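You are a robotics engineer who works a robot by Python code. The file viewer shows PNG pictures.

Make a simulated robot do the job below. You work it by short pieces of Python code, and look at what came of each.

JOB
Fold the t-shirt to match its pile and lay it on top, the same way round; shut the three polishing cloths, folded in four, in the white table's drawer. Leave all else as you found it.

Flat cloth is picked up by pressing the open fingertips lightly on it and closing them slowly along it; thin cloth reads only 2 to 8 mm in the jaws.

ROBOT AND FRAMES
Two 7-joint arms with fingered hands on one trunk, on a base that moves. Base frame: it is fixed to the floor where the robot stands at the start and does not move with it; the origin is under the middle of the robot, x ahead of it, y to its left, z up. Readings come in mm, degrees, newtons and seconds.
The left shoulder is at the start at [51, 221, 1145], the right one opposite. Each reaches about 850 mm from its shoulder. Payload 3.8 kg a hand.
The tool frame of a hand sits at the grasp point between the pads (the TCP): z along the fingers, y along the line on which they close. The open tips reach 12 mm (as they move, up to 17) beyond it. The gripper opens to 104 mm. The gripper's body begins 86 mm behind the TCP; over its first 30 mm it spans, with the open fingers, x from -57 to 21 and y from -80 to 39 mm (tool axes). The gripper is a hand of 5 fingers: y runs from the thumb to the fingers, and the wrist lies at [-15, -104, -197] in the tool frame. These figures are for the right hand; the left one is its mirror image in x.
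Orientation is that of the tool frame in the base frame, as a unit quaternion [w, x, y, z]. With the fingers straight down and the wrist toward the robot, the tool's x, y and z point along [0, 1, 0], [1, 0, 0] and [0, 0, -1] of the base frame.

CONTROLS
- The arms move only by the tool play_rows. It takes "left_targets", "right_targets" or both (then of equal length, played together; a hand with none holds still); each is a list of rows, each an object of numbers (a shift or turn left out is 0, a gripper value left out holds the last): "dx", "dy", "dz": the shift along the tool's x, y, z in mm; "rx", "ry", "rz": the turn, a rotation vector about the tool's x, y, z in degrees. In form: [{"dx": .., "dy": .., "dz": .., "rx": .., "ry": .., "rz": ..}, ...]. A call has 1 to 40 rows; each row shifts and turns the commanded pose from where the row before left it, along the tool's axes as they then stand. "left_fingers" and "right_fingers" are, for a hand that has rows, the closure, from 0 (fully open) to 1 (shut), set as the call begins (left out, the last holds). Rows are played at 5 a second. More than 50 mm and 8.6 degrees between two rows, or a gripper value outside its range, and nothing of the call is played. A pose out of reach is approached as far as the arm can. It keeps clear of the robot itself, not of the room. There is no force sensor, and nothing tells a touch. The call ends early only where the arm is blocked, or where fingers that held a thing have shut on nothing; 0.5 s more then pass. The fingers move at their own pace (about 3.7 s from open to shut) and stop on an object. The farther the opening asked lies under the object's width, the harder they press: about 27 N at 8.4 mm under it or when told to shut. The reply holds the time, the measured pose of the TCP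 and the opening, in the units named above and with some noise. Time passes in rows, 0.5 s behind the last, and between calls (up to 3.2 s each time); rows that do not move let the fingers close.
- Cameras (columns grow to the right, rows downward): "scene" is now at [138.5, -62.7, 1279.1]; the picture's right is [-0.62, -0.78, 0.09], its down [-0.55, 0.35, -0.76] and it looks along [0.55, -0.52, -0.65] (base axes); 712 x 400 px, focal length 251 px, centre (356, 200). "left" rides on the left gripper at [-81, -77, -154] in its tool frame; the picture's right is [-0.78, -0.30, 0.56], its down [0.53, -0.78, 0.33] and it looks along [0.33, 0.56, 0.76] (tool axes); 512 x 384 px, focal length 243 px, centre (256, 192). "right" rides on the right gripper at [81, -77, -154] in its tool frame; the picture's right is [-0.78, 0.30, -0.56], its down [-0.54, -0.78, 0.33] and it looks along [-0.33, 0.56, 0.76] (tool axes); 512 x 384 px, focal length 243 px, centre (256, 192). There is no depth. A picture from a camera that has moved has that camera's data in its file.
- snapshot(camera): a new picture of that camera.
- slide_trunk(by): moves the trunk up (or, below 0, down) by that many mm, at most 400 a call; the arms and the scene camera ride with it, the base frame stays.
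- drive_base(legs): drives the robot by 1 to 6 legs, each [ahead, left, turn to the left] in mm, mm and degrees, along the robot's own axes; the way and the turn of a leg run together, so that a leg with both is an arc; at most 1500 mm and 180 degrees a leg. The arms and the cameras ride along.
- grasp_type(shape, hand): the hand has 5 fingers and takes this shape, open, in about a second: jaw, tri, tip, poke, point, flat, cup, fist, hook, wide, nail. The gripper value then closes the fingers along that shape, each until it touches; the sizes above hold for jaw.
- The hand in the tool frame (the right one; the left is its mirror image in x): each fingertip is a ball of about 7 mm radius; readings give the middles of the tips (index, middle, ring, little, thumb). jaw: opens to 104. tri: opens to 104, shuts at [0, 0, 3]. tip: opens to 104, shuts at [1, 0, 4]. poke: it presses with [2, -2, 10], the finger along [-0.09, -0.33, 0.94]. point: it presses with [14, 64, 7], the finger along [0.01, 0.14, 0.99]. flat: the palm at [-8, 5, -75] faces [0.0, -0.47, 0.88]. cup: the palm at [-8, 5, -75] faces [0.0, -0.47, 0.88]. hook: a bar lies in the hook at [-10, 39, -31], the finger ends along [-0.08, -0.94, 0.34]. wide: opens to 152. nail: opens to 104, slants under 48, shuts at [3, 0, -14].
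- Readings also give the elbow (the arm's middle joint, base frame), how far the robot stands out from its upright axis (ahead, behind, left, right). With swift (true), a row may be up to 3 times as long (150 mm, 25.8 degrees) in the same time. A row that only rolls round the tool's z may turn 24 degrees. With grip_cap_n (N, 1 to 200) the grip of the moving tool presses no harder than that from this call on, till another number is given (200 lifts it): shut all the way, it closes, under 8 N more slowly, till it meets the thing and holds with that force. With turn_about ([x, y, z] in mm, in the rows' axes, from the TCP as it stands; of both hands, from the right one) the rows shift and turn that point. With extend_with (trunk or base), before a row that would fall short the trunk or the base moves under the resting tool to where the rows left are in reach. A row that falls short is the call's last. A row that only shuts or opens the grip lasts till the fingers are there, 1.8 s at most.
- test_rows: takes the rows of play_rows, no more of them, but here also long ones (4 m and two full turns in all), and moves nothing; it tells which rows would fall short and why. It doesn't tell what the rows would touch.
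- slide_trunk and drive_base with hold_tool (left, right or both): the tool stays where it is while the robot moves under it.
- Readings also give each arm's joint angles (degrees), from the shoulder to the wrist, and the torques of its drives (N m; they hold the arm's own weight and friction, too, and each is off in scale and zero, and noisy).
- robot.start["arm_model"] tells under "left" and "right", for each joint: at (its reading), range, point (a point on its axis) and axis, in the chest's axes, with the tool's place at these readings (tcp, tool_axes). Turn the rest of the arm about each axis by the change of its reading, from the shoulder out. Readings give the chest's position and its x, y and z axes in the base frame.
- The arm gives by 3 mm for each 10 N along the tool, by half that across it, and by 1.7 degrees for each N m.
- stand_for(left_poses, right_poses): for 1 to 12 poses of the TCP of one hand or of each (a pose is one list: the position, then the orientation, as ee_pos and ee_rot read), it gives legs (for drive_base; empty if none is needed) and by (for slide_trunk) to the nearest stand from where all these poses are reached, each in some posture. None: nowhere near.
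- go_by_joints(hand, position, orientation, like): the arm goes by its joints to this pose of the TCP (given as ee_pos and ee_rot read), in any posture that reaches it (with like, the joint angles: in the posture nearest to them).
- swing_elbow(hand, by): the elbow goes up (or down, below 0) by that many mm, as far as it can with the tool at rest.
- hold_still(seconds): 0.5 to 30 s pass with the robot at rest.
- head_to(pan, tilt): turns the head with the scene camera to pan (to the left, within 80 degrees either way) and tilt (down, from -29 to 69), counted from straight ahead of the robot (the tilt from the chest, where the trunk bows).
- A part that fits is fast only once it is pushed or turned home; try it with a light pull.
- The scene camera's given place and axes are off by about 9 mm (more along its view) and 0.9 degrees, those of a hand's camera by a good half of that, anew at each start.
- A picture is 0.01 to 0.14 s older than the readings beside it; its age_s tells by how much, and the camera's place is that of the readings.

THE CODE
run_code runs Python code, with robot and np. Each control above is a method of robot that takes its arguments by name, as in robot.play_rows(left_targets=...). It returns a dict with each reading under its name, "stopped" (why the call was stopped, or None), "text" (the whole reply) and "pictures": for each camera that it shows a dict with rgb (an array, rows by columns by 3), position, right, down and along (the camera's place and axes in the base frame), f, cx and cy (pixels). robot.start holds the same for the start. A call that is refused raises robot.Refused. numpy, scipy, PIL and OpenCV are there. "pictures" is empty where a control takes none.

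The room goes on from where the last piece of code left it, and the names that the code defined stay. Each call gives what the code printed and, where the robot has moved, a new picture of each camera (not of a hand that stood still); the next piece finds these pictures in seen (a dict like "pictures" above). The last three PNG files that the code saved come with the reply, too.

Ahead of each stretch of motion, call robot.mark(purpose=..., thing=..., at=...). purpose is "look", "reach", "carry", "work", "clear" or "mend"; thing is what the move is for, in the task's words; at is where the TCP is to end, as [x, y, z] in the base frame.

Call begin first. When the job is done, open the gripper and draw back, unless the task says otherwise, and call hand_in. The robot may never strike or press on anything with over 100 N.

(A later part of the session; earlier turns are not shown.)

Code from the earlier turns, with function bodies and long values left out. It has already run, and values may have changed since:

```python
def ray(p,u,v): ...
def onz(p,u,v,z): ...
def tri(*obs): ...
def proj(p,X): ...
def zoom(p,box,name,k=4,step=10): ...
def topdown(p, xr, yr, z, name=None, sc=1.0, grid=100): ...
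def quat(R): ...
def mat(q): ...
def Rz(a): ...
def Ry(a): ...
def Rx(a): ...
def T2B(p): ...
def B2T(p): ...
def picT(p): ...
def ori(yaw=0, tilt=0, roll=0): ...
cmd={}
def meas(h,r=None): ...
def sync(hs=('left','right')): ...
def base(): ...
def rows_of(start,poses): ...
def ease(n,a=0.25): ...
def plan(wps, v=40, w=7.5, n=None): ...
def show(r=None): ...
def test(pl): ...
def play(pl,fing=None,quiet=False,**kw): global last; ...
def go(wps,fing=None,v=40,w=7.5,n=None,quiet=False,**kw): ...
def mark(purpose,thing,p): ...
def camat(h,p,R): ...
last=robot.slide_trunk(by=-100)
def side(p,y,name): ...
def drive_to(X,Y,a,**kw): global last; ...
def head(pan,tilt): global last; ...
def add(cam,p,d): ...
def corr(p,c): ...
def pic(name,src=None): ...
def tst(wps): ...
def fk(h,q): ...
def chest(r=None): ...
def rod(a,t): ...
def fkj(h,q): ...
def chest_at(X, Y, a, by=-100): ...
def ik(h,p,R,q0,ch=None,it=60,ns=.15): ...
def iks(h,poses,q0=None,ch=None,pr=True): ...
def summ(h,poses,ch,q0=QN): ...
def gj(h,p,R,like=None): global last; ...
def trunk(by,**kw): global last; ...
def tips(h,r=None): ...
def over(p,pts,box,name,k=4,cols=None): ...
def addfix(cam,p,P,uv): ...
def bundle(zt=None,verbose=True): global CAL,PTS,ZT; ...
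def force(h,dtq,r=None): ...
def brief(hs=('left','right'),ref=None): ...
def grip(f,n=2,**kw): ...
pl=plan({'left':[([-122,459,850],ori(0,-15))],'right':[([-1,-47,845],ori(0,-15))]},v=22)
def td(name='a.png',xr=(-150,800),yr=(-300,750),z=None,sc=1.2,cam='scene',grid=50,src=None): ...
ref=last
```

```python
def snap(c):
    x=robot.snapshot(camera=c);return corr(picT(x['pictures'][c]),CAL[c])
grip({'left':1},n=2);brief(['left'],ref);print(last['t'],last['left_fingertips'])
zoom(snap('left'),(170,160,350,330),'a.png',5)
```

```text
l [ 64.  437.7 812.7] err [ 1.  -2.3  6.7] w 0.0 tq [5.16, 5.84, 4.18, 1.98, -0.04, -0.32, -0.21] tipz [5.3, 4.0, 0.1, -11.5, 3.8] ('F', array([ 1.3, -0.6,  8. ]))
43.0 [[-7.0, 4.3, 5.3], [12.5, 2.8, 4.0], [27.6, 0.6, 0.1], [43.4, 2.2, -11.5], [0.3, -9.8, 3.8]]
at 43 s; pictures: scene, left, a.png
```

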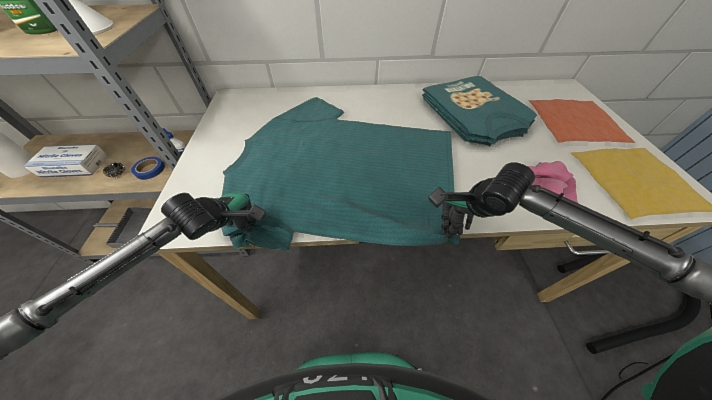

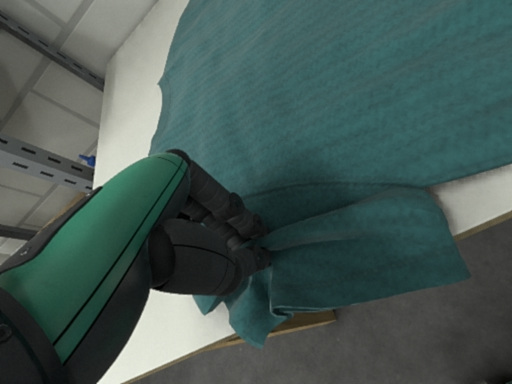

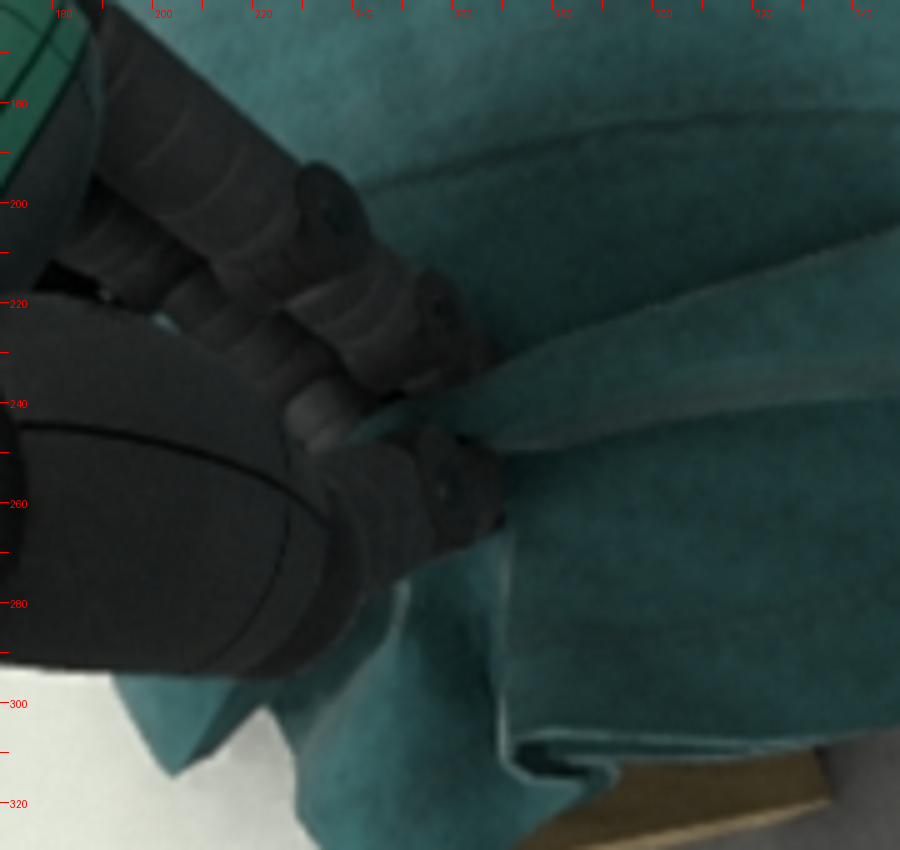

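```python
mark('work','t-shirt',[-58,448,845])
go({'left':[([52,442,832],ori(0,0)),([-58,448,845],ori(0,-8))],'right':[([-3,-47,845],ori(0,-14)),([-14,-47,842],ori(0,-10))]},v=18,quiet=True);brief();print(last['left_fingertips'],last['right_fingertips'])
def tdn(name='a.png',xr=(-150,800),yr=(-300,750),z=None,sc=1.2,cam='scene',grid=50):
    p=snap(cam);topdown(p,xr,yr,z or ZT+4,name,sc,grid);return p
p=tdn()
```

```text
l [-58.3 447.1 846.6] err [-0.3 -0.9  1.6] w 0.0 tq [6.74, 6.73, 6.53, 4.12, -0.43, 0.1, -0.15] tipz [5.3, 4.0, 0.1, -11.5, 3.7] 
r [-13.3 -46.8 841.7] err [ 0.7  0.2 -0.3] w 0.0 tq [8.81, 7.3, 6.34, 4.11, -0.45, 0.27, -0.06] tipz [4.9, 5.4, 0.6, -13.1, 3.2] 
[[-7.0, 4.3, 5.3], [12.5, 2.8, 4.0], [27.6, 0.6, 0.1], [43.4, 2.2, -11.5], [0.3, -9.0, 3.7]] [[7.7, 4.1, 4.9], [-11.5, 2.7, 5.4], [-27.1, 0.1, 0.6], [-42.7, 1.8, -13.1], [-0.1, -5.5, 3.2]]
at 46 s; pictures: scene, right, left, a.png
```

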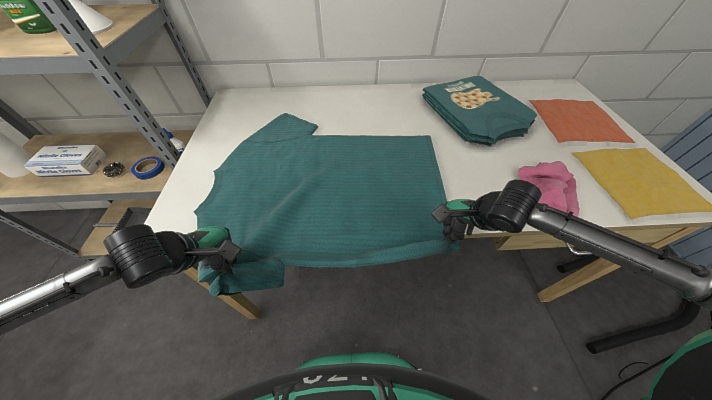

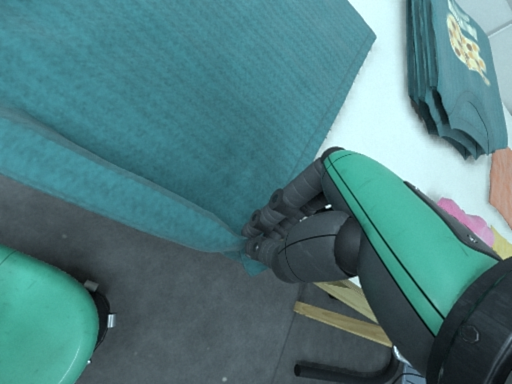

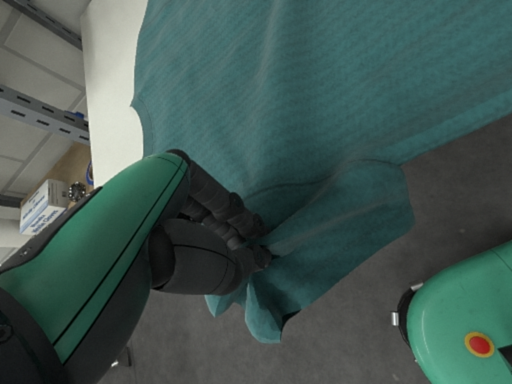

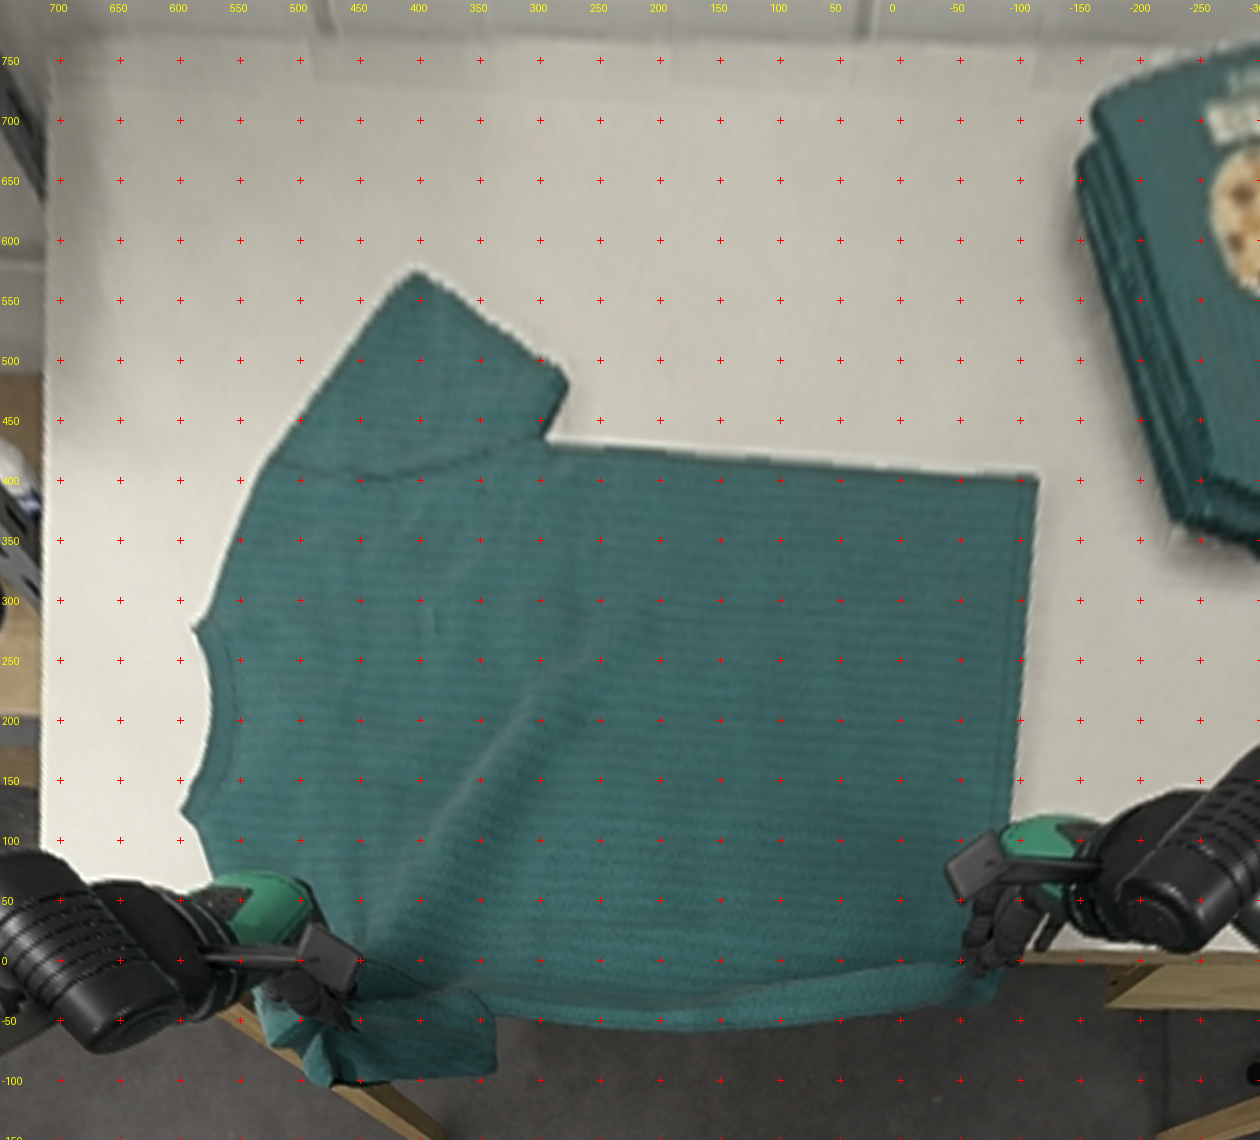

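```python
mark('work','t-shirt',[163,440,830])
pl=plan({'left':[([-42,447,893],ori(0,-12)),([2,446,928],ori(0,-16)),([60,444,938],ori(0,-20)),([122,442,905],ori(0,-25)),([163,440,832],ori(0,-28))],
 'right':[([-12,-52,866],ori(0,-13)),([5,-56,886],ori(0,-18)),([35,-59,890],ori(0,-24)),([66,-61,870],ori(0,-30)),([85,-62,835],ori(0,-35))]},v=22);test(pl);play(pl,quiet=True);brief()
p=tdn()
```

```text
['every row is in reach']
l [163.3 439.4 833.4] err [ 0.3 -0.6  1.4] w 0.0 tq [16.59, 2.16, 5.72, 5.39, -0.28, 0.26, -0.12] tipz [5.3, 4.0, 0.1, -11.5, 3.7] 
r [ 85.2 -62.  834.6] err [ 0.2 -0.  -0.4] w 0.0 tq [15.13, 4.24, 5.8, 4.59, -0.18, -0.03, -0.08] tipz [4.9, 4.2, 0.6, -13.1, 2.5]
at 50 s; pictures: scene, right, left, a.png
```

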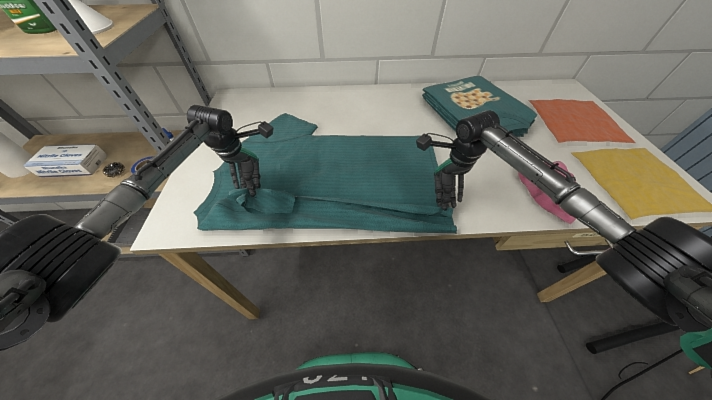

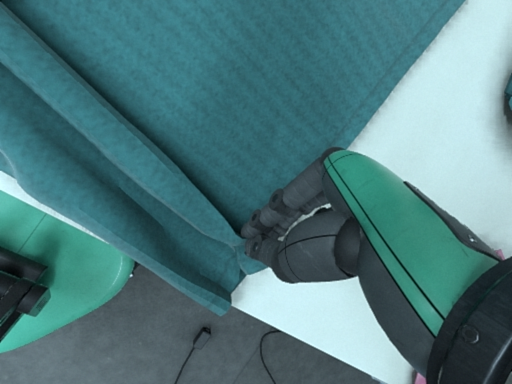

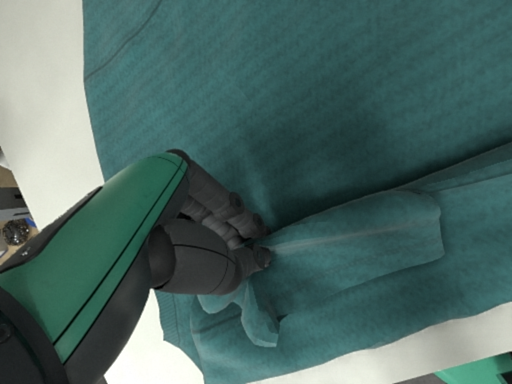

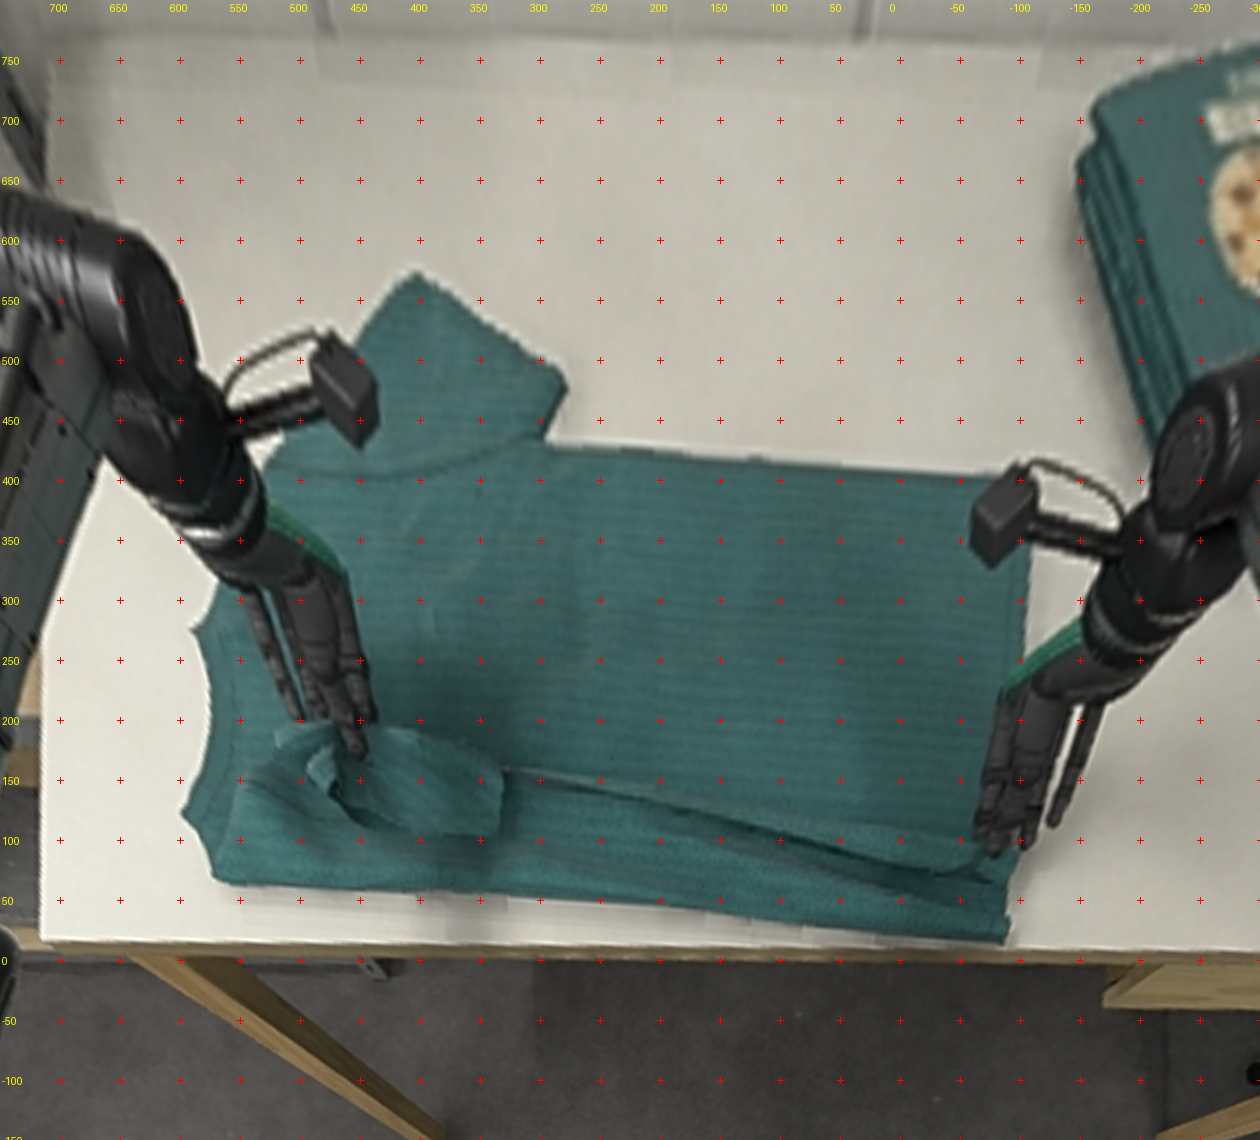

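```python
go({'left':[([166,440,826],ori(0,-28))],'right':[([94,-62,829],ori(0,-35))]},n=2,quiet=True)
mark('clear','t-shirt',[190,440,900])
go({'left':[([169,440,832],ori(0,-22))],'right':[([97,-62,836],ori(0,-28))]},fing={'left':.7,'right':.7},n=6,quiet=True);brief()
go({'left':[([185,440,845],ori(0,-15)),([195,450,900],ori(0,-5))],'right':[([112,-62,846],ori(0,-20)),([130,-75,900],ori(0,-5))]},fing={'left':.45,'right':.45},v=18,quiet=True);brief()
p=tdn()
```

```text
l [168.4 439.4 833.2] err [-0.6 -0.6  1.2] w 31.3 tq [15.86, 2.39, 6.12, 5.17, -0.07, 0.23, -0.07] tipz [4.0, 3.7, 0.3, -11.8, 3.0] 
r [ 96.4 -62.5 835.4] err [-0.6 -0.5 -0.6] w 30.9 tq [15.02, 4.04, 6.36, 4.47, -0.08, 0.11, -0.06] tipz [3.9, 3.6, -0.7, -13.3, 2.7] 
l [194.6 450.2 901.2] err [-0.4  0.2  1.2] w 55.8 tq [15.16, 2.44, 7.68, 5.09, -0.23, 0.61, -0.13] tipz [3.6, 3.9, -0.3, -11.8, 3.3] 
r [129.3 -74.6 900.4] err [-0.7  0.4  0.4] w 56.8 tq [13.25, 5.58, 6.89, 3.99, -0.31, 0.45, -0.08] tipz [3.5, 3.6, -0.5, -12.3, 3.3]
at 55 s; pictures: scene, right, left, a.png
```

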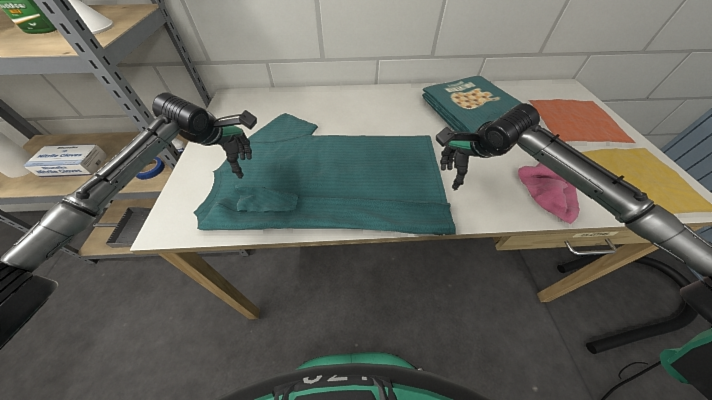

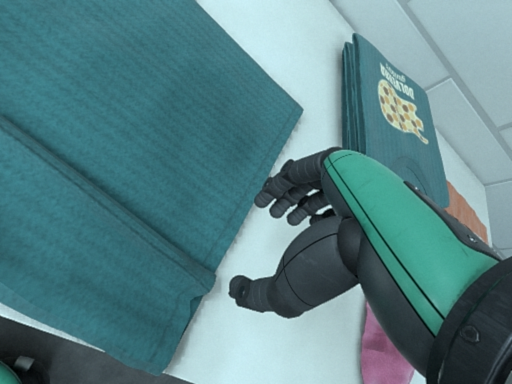

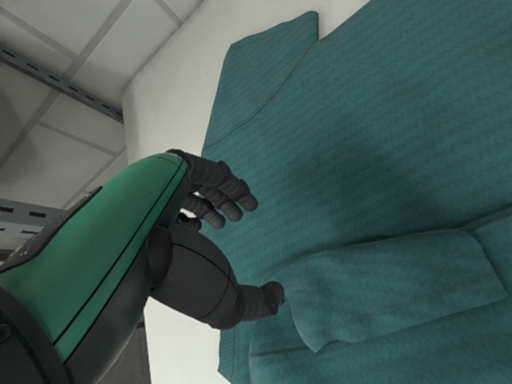

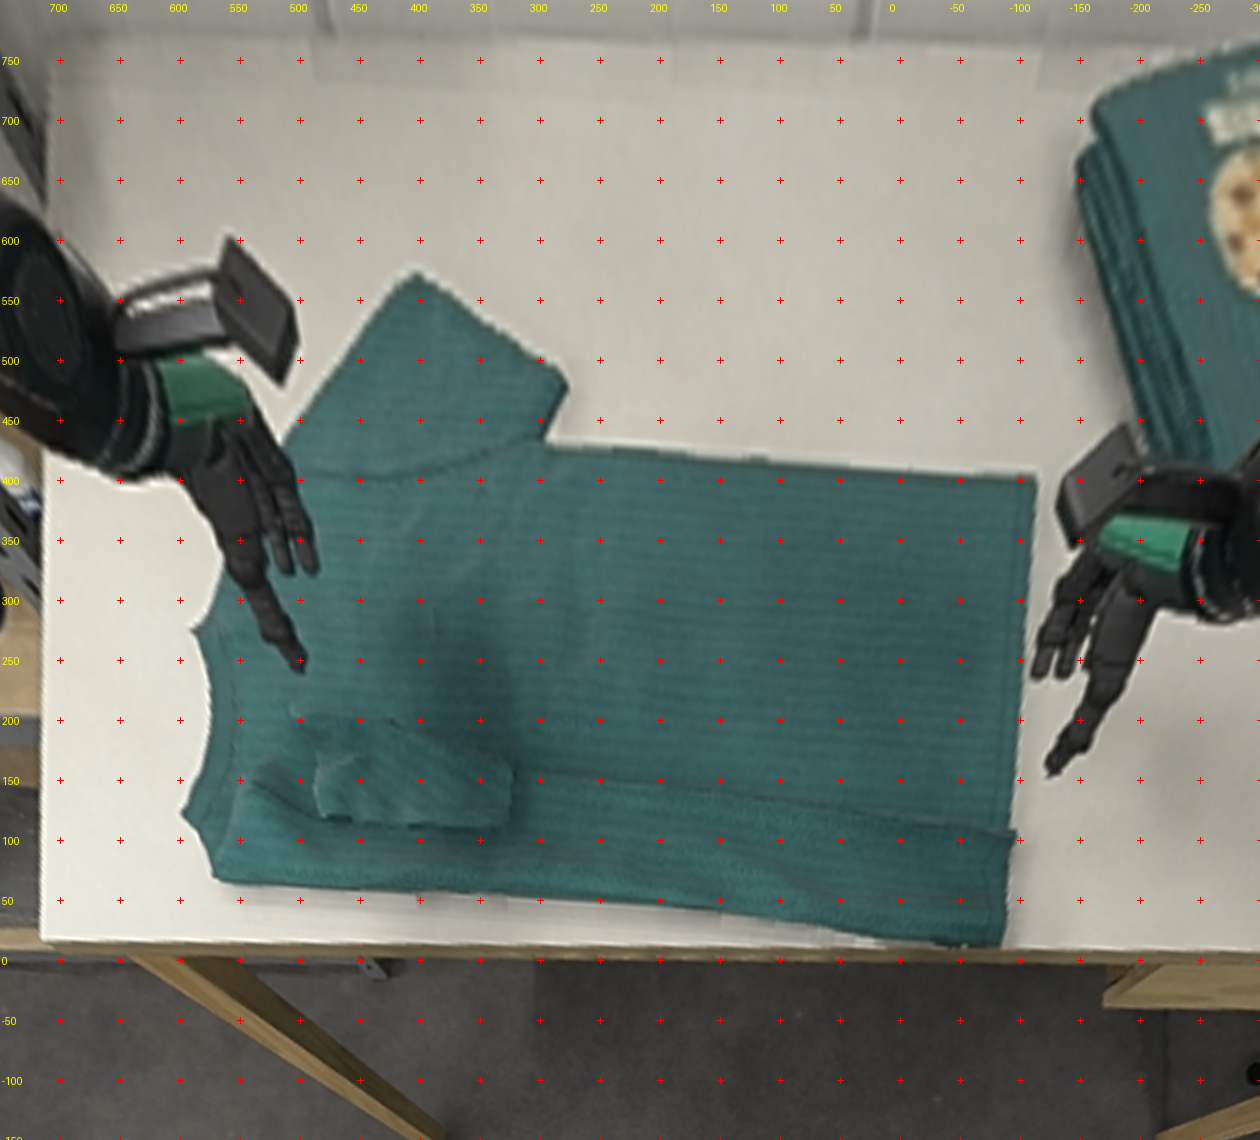

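```python
_by=[-100,0,100];_cx=np.polyfit(_by,[54,15,-16.5],2);_cz=np.polyfit(_by,[1041,1150.2,1251.8],2);_cb=np.polyfit(_by,[16.5,8.3,2.8],2)
def chest_at(X,Y,a,by):
    return np.array([X,Y,0])+Rz(a)@np.array([np.polyval(_cx,by),2,np.polyval(_cz,by)]),Rz(a)@Ry(max(0,np.polyval(_cb,by)))
def by_now(): return -last['trunk travel left (down, up)'][0]-223
for by in (30,50,70):
  for Y in (150,200):
    ch=chest_at(-190,Y,0,by);print(by,Y)
    print(summ('left',[([522,395,900],ori(4,5)),([522,395,812],ori(4)),([450,400,940],ori(4,5)),([322,408,985],ori(4,10)),([220,414,930],ori(4,10)),([160,418,835],ori(4,10))],ch))
    print(summ('right',[([370,-88,817],ori(4)),([240,-80,835],ori(4,25))],ch))
```

```text
30 150
e0 m53 j4=65 j6=-61 | e0 m47 j4=50 j6=-53 | e0 m45 j4=91 j6=-70 | e0 m17 j4=127 j6=-71 | e13 m0 j4=144 j6=-60 | e17 m0 j4=144 j6=-56
e0 m44 j4=100 j6=-63 | e0 m10 j4=134 j6=-46
30 200
e0 m49 j4=66 j6=-63 | e0 m43 j4=50 j6=-54 | e0 m43 j4=91 j6=-72 | e0 m17 j4=127 j6=-78 | e20 m0 j4=144 j6=-73 | e26 m0 j4=144 j6=-68
e0 m46 j4=98 j6=-60 | e0 m12 j4=132 j6=-36
50 150
e0 m51 j4=61 j6=-58 | e0 m40 j4=42 j6=-49 | e0 m48 j4=88 j6=-67 | e0 m19 j4=125 j6=-70 | e0 m1 j4=143 j6=-59 | e0 m2 j4=142 j6=-55
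e0 m48 j4=96 j6=-61 | e0 m14 j4=130 j6=-43
50 200
e0 m47 j4=61 j6=-60 | e0 m39 j4=42 j6=-50 | e0 m45 j4=89 j6=-70 | e0 m19 j4=125 j6=-76 | e0 m0 j4=144 j6=-72 | e0 m1 j4=143 j6=-66
e0 m50 j4=94 j6=-58 | e0 m16 j4=128 j6=-33
70 150
e0 m49 j4=57 j6=-55 | e0 m29 j4=31 j6=-44 | e0 m51 j4=85 j6=-64 | e0 m21 j4=123 j6=-68 | e0 m4 j4=140 j6=-59 | e0 m6 j4=138 j6=-55
e0 m52 j4=92 j6=-58 | e0 m18 j4=126 j6=-40
70 200
e0 m45 j4=57 j6=-57 | e0 m30 j4=32 j6=-45 | e0 m48 j4=86 j6=-67 | e0 m21 j4=123 j6=-74 | e0 m3 j4=141 j6=-70 | e0 m5 j4=139 j6=-65
e0 m54 j4=90 j6=-55 | e0 m20 j4=124 j6=-31
at 55 s; pictures: none, as the robot has not moved
```

```python
mark('reach','t-shirt',[522,395,850])
drive_to(-192,165,0)
trunk(-30)
go({'left':[([522,395,845],ori(4))],'right':[([371,-88,845],ori(4))]},fing={'left':.5,'right':.6},v=25)
def land(h,name,box=None,z=None,k=4,extra=None):
    t=tips(h);g=t.copy();g[:,2]=z or ZT+4;p=snap(h)
    box=box or ((160,110,400,340) if h=='left' else (120,110,360,340))
    over(p,np.vstack([t,g]+([extra] if extra is not None else [])),box,name,k,['yellow']*5+['red']*5+['blue']*(0 if extra is None else len(extra)));return p
pL=land('left','a.png');pR=land('right','b.png')
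```

```text
t 57.2 stopped None base [-196.7  169.3   -0.3] chest [-213.6  166.7 1252.2] bow 2.7 [-323.0, 133.0] out [660.0, 380.0, 460.0, 520.0]
left [395.1 412.8 902.1] err [0. 0. 0.] 0.0deg w 55.8 q [44.0, 37.8, -40.5, 83.2, 37.2, -68.6, 28.0] tq [14.12, 3.04, 7.34, 4.96, -0.32, 0.64, -0.1] elb [   4.4  551.7 1082.9]
right [ 330.3 -111.2  900.6] err [0. 0. 0.] 0.0deg w 56.8 q [33.8, 51.3, -37.7, 99.2, 41.4, -67.5, 33.1] tq [12.53, 6.42, 7.1, 4.51, -0.47, 0.63, 0.02] elb [ -51.2 -271.6 1094.2]
t 60.2 stopped None base [-196.5  169.3   -0.3] chest [-205.3  166.7 1222.2] bow 4.1 [-293.0, 163.0] out [780.0, 380.0, 340.0, 470.0]
left [522.6 394.2 843.5] err [ 0.6 -0.8 -1.5] 0.2deg w 52.0 q [61.4, 11.1, -31.3, 34.8, 22.5, -50.6, 15.3] tq [18.84, 0.05, 2.99, 7.03, -0.23, 0.74, -0.09] elb [  91.4  428.5 1083.8]
right [371.5 -87.5 843.5] err [ 0.5  0.5 -1.5] 0.2deg w 41.1 q [30.3, 39.2, -30.0, 92.4, 32.2, -62.8, 23.0] tq [12.96, 5.42, 6.11, 5.78, -0.34, 0.7, 0.01] elb [ -38.5 -227.9 1019.9]
at 60 s; pictures: scene, right, left, a.png, b.png
```

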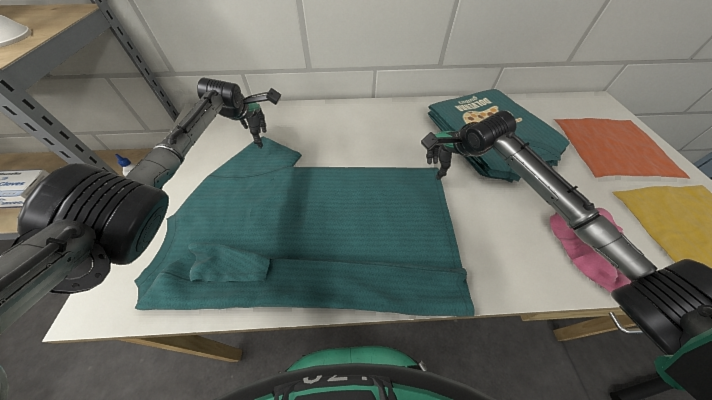

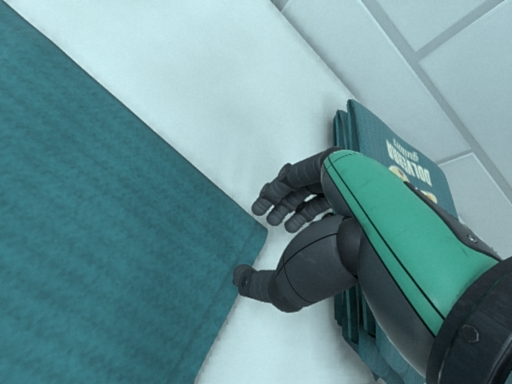

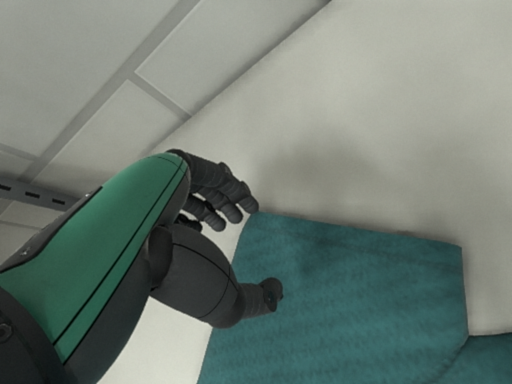

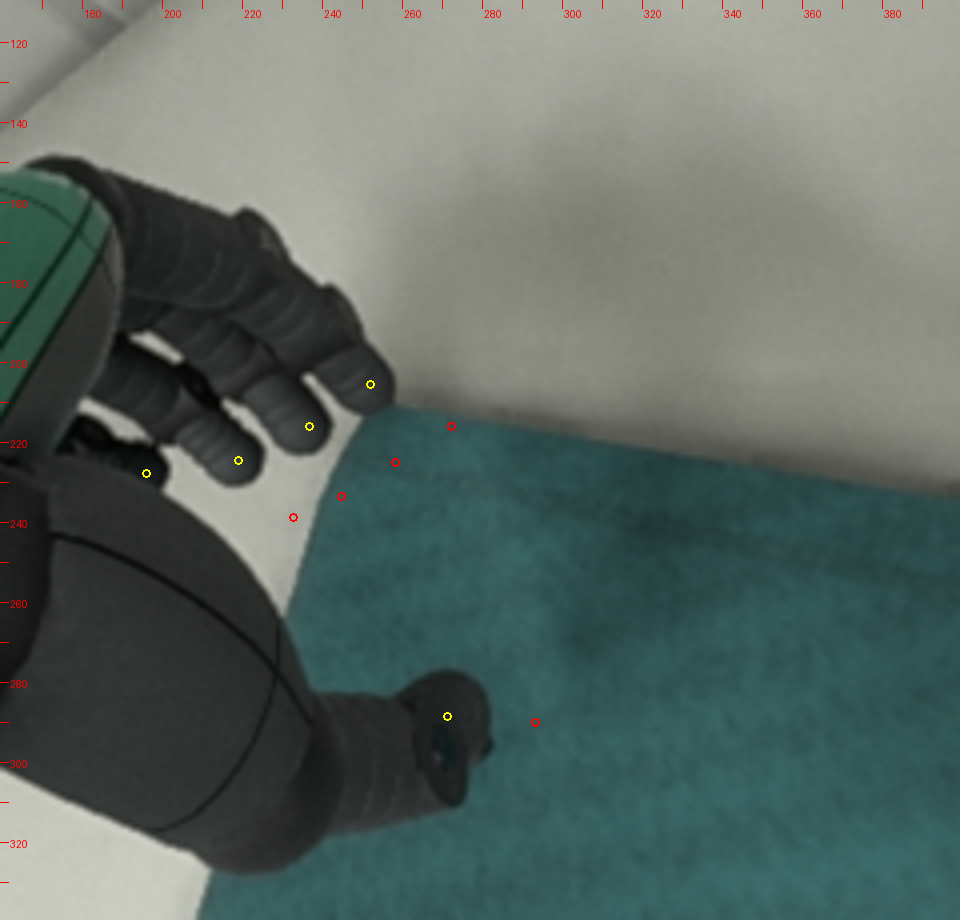

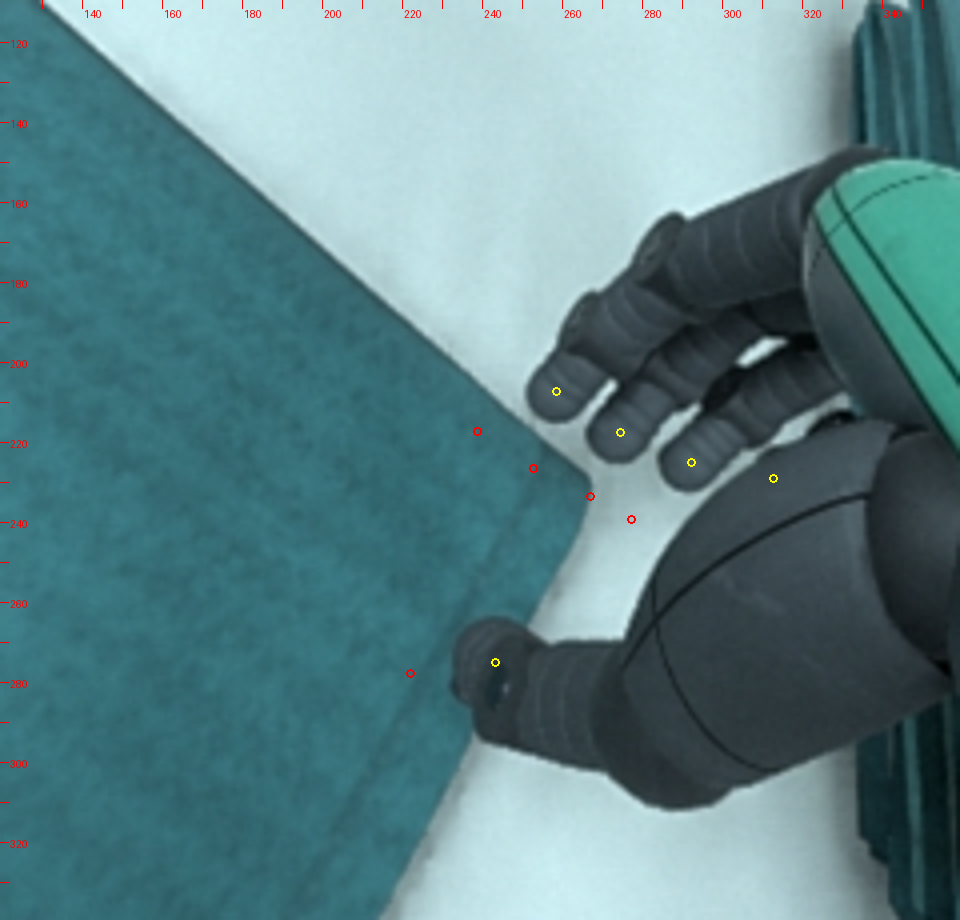

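```python
ZC={'left':812.5,'right':817.0}
def press(tg,over=5.5,dz=0):
    # tg {hand:(x,y,R)}; goes down till the tips press by about `over` mm
    e0={h:meas(h)[0][2]-cmd[h][0][2] for h in tg}
    go({h:[([x,y,ZC[h]+dz+9],R),([x,y,ZC[h]+dz-over-e0[h]],R)] for h,(x,y,R) in tg.items()},v=11,quiet=True)
    for it in range(3):
        ex={h:meas(h)[0][2]-cmd[h][0][2]-e0[h] for h in tg};print('pressed by',{h:round(v,1) for h,v in ex.items()},{h:meas(h)[0][2].round(1) for h in tg})
        need={h:[(cmd[h][0]-[0,0,over-ex[h]],cmd[h][1])] for h in tg if ex[h]<over-2 or ex[h]>over+4}
        if not need:break
        go(need,n=2,quiet=True)
def gap(h):
    t=np.array(last[h+'_fingertips']);return [round(float(np.linalg.norm(t[i]-t[4])),1) for i in (0,1)],round(float((t[0,1]+t[1,1])/2-t[4,1]),1)
mark('work','t-shirt',[516,395,812])
press({'left':(516,395,ori(4)),'right':(370,-87,ori(4))})
TL0=tips('left');TR0=tips('right')
grip({'left':1,'right':1});brief();print(gap('left'),gap('right'),TL0[4],TR0[4])
zoom(snap('left'),(170,160,350,330),'a.png',4);zoom(snap('right'),(160,160,340,330),'b.png',4)
```

```text
pressed by {'left': np.float64(6.7), 'right': np.float64(5.3)} {'left': np.float64(813.7), 'right': np.float64(816.8)}
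l [516.6 393.6 814.1] err [ 0.6 -1.4  5.6] w 0.0 tq [12.43, 0.75, 1.65, 3.85, -0.26, 0.11, -0.22] tipz [4.2, 3.9, 0.1, -12.1, 3.1] 
r [369.9 -85.8 816.6] err [-0.1  1.2  3.6] w 0.0 tq [9.39, 4.81, 4.01, 3.22, -0.24, 0.03, -0.13] tipz [2.4, 3.7, -0.1, -11.2, 2.3] 
([16.9, 17.8], 14.6) ([13.9, 17.7], 13.0) [483.1 392.  810.4] [341.  -88.5 813.7]
at 65 s; pictures: scene, right, left, a.png, b.png
```

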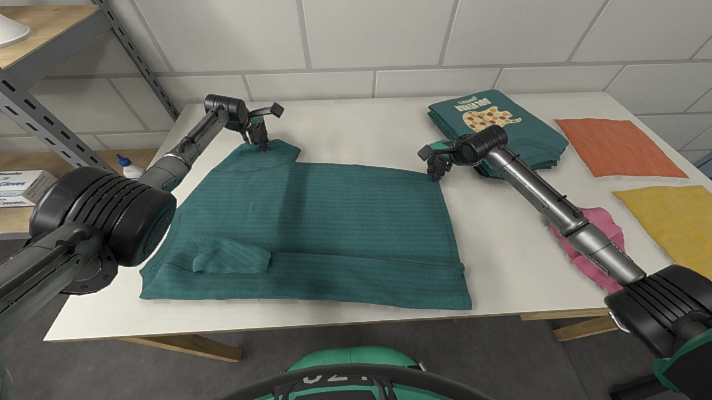

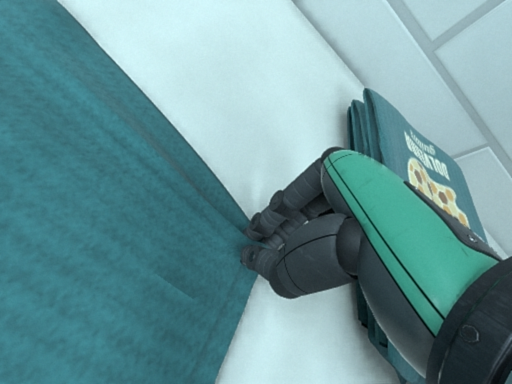

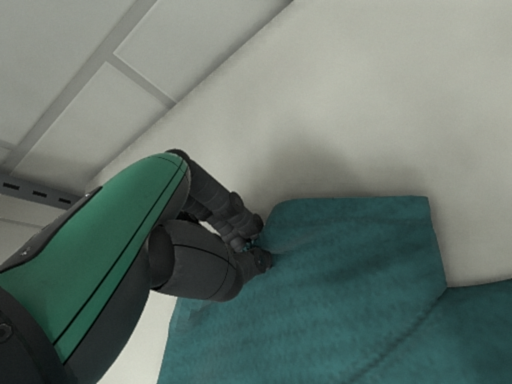

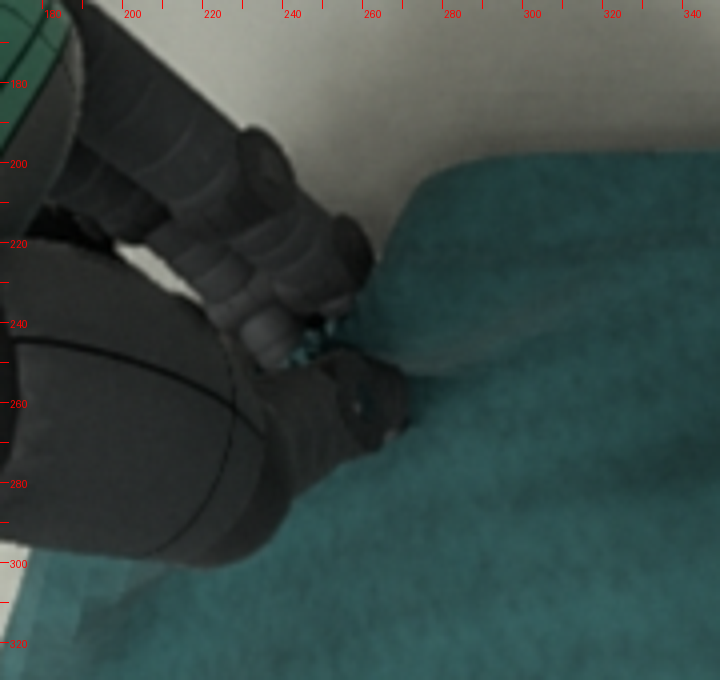

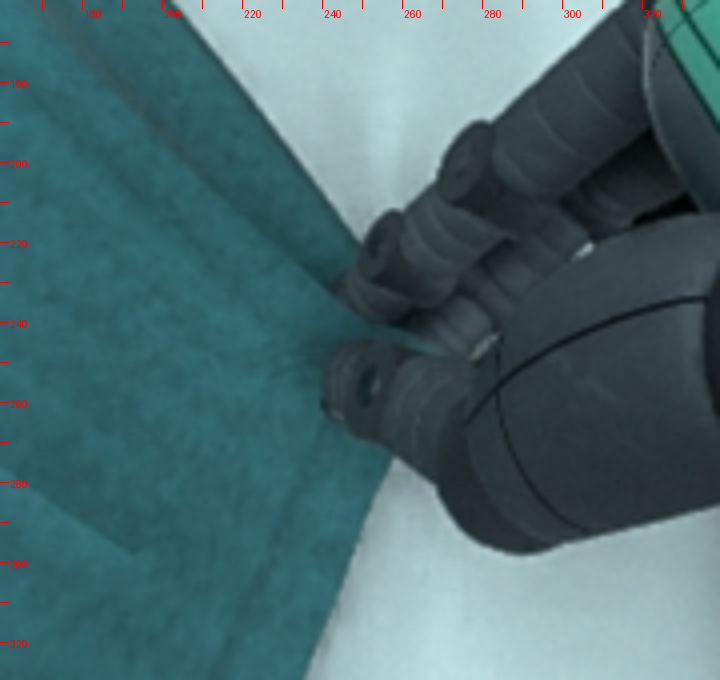

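```python
p=tdn(xr=(-50,650),yr=(-250,700),sc=1.5)
```

```text
at 65 s; pictures: a.png
```

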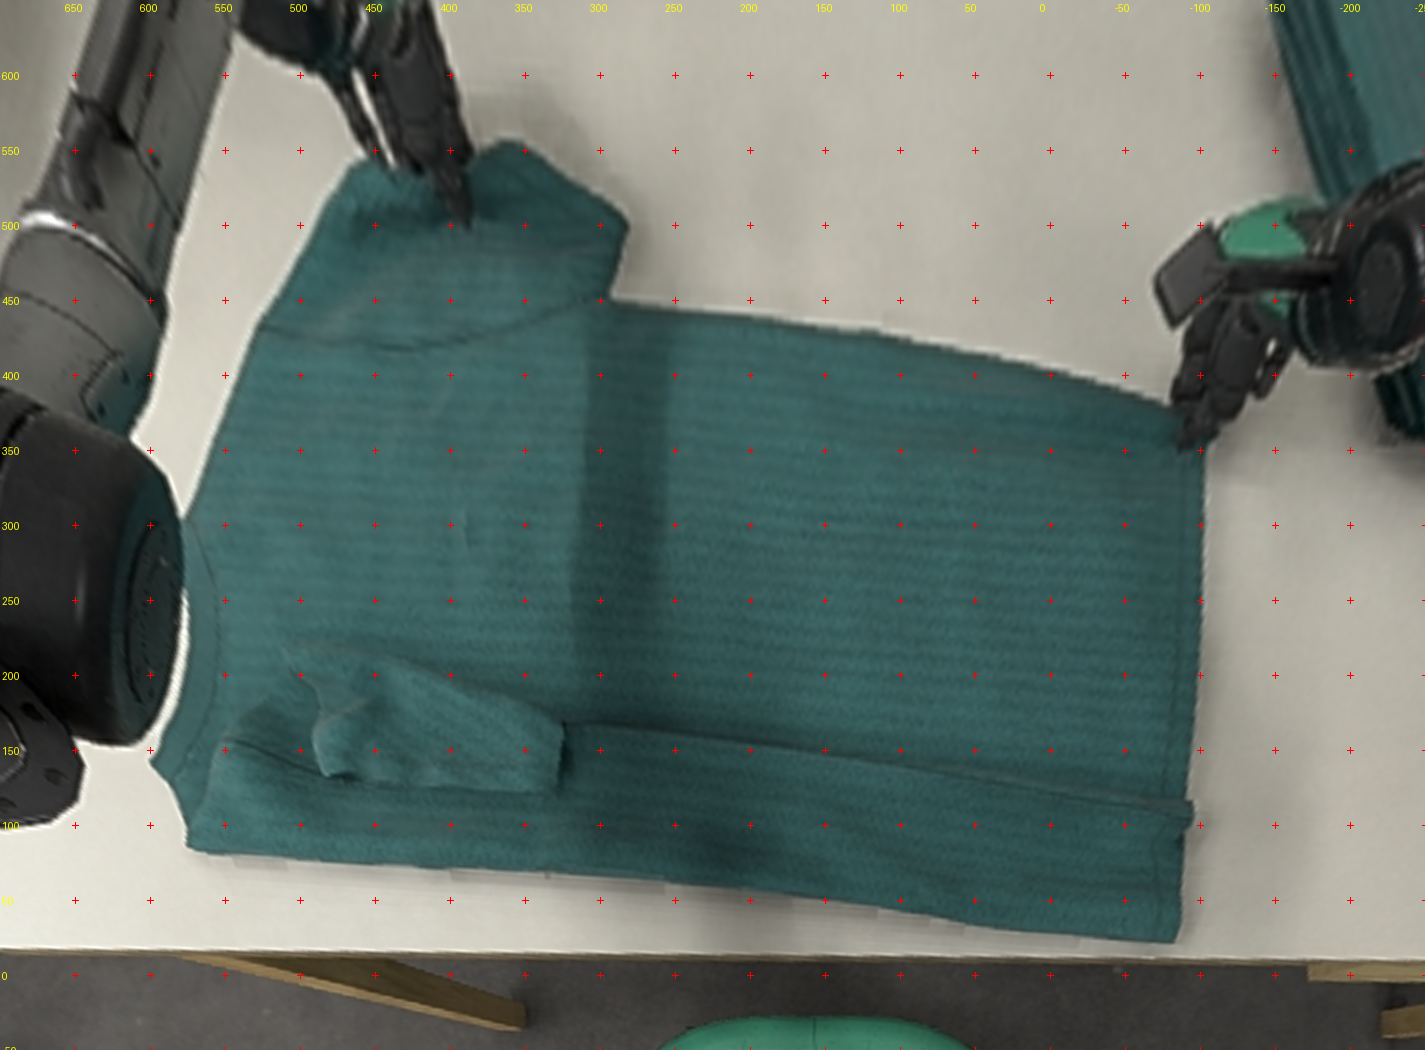

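```python
mark('work','t-shirt',[190,424,840])
pl=plan({'left':[([505,396,850],ori(4,3)),([455,400,928],ori(4,6)),([345,410,972],ori(4,10)),([240,419,925],ori(4,12)),([193,424,842],ori(4,14))],
 'right':[([367,-87,838],ori(4,4)),([345,-85,872],ori(4,12)),([298,-81,892],ori(4,22)),([258,-78,872],ori(4,30)),([240,-76,838],ori(4,35))]},v=26);test(pl);play(pl,quiet=True);brief();print(gap('left'),gap('right'))
p=tdn(xr=(-50,650),yr=(-250,700),sc=1.5)
```

```text
['every row is in reach']
l [193.3 423.2 839.7] err [ 0.3 -0.8 -2.3] w 0.0 tq [4.41, 4.57, 5.31, 6.99, -0.4, 0.39, -0.15] tipz [4.2, 3.9, 0.1, -12.1, 2.4] 
r [239.9 -75.9 836.8] err [-0.1  0.1 -1.2] w 0.0 tq [3.58, 3.77, 3.31, 7.04, -0.42, 0.74, -0.04] tipz [3.9, 3.3, -0.1, -11.2, 2.1] 
([15.2, 17.6], 13.5) ([13.9, 15.5], 10.5)
at 71 s; pictures: scene, right, left, a.png
```

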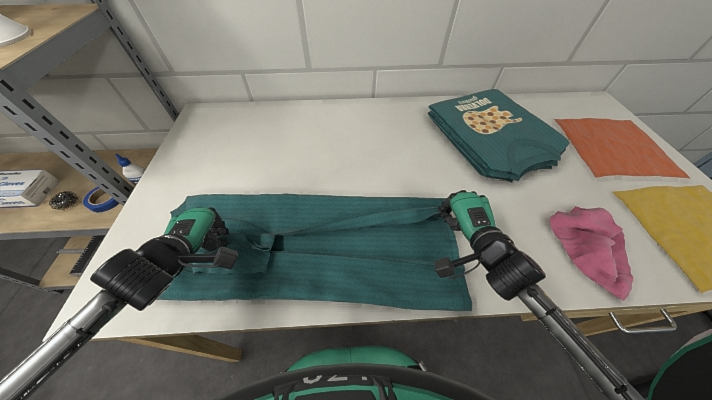

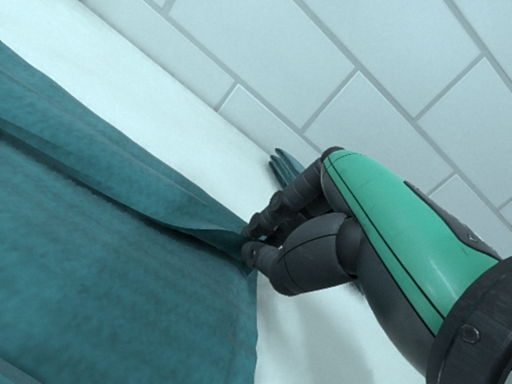

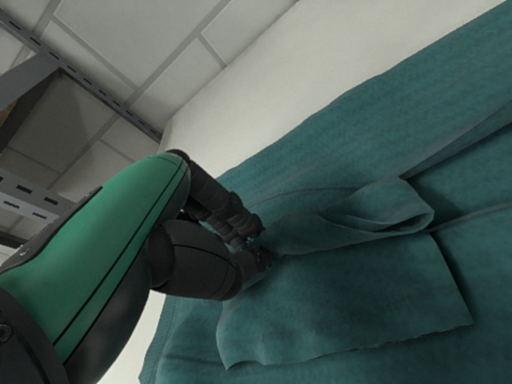

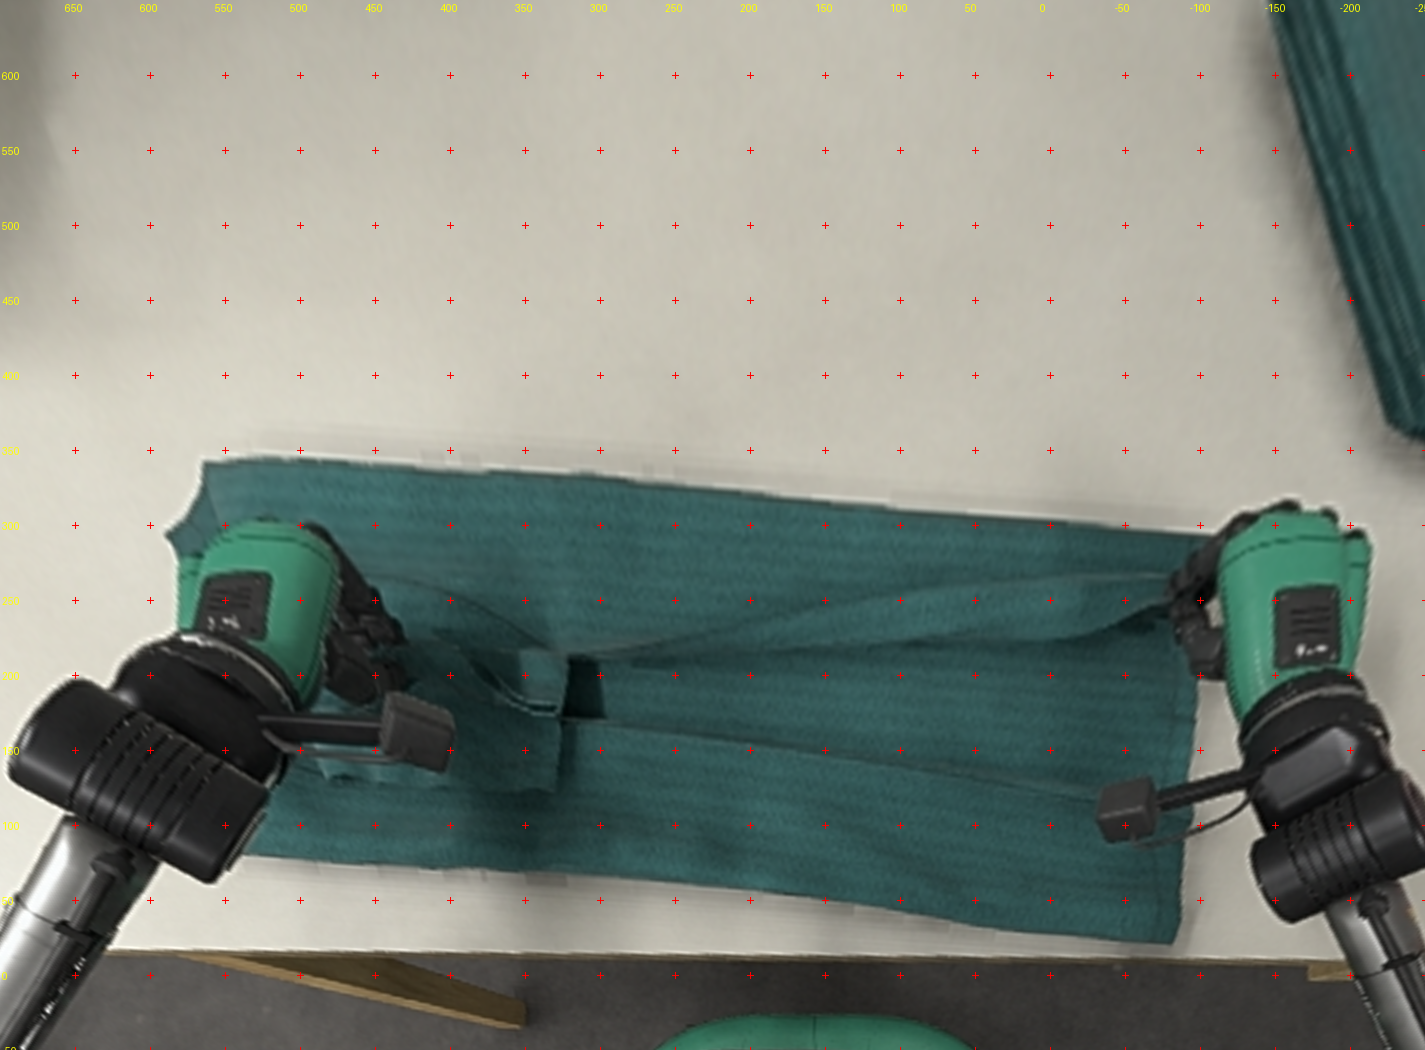

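```python
go({'left':[([196,424,836],ori(4,14))],'right':[([238,-76,829],ori(4,35))]},n=2,quiet=True)
mark('clear','t-shirt',[190,440,900])
go({'left':[([193,424,838],ori(4,10))],'right':[([234,-76,834],ori(4,22))]},fing={'left':.7,'right':.7},n=6,quiet=True)
go({'left':[([180,424,845],ori(4,2)),([190,440,900],ori(4,0))],'right':[([200,-76,836],ori(4,0)),([195,-70,900],ori(4,0))]},fing={'left':.45,'right':.45},v=18,quiet=True);brief()
p=tdn(xr=(-50,650),yr=(-250,700),sc=1.5)
```

```text
l [190.7 440.1 897.8] err [ 0.7  0.1 -2.2] w 55.8 tq [5.22, 6.13, 6.66, 5.03, -0.66, 0.51, -0.18] tipz [4.3, 3.4, 0.8, -11.8, 2.8] 
r [194.6 -69.  899.2] err [-0.4  1.  -0.8] w 55.8 tq [6.8, 7.05, 5.94, 4.98, -0.49, 0.44, 0.01] tipz [4.1, 4.1, 0.4, -12.8, 2.7]
at 79 s; pictures: scene, right, left, a.png
```

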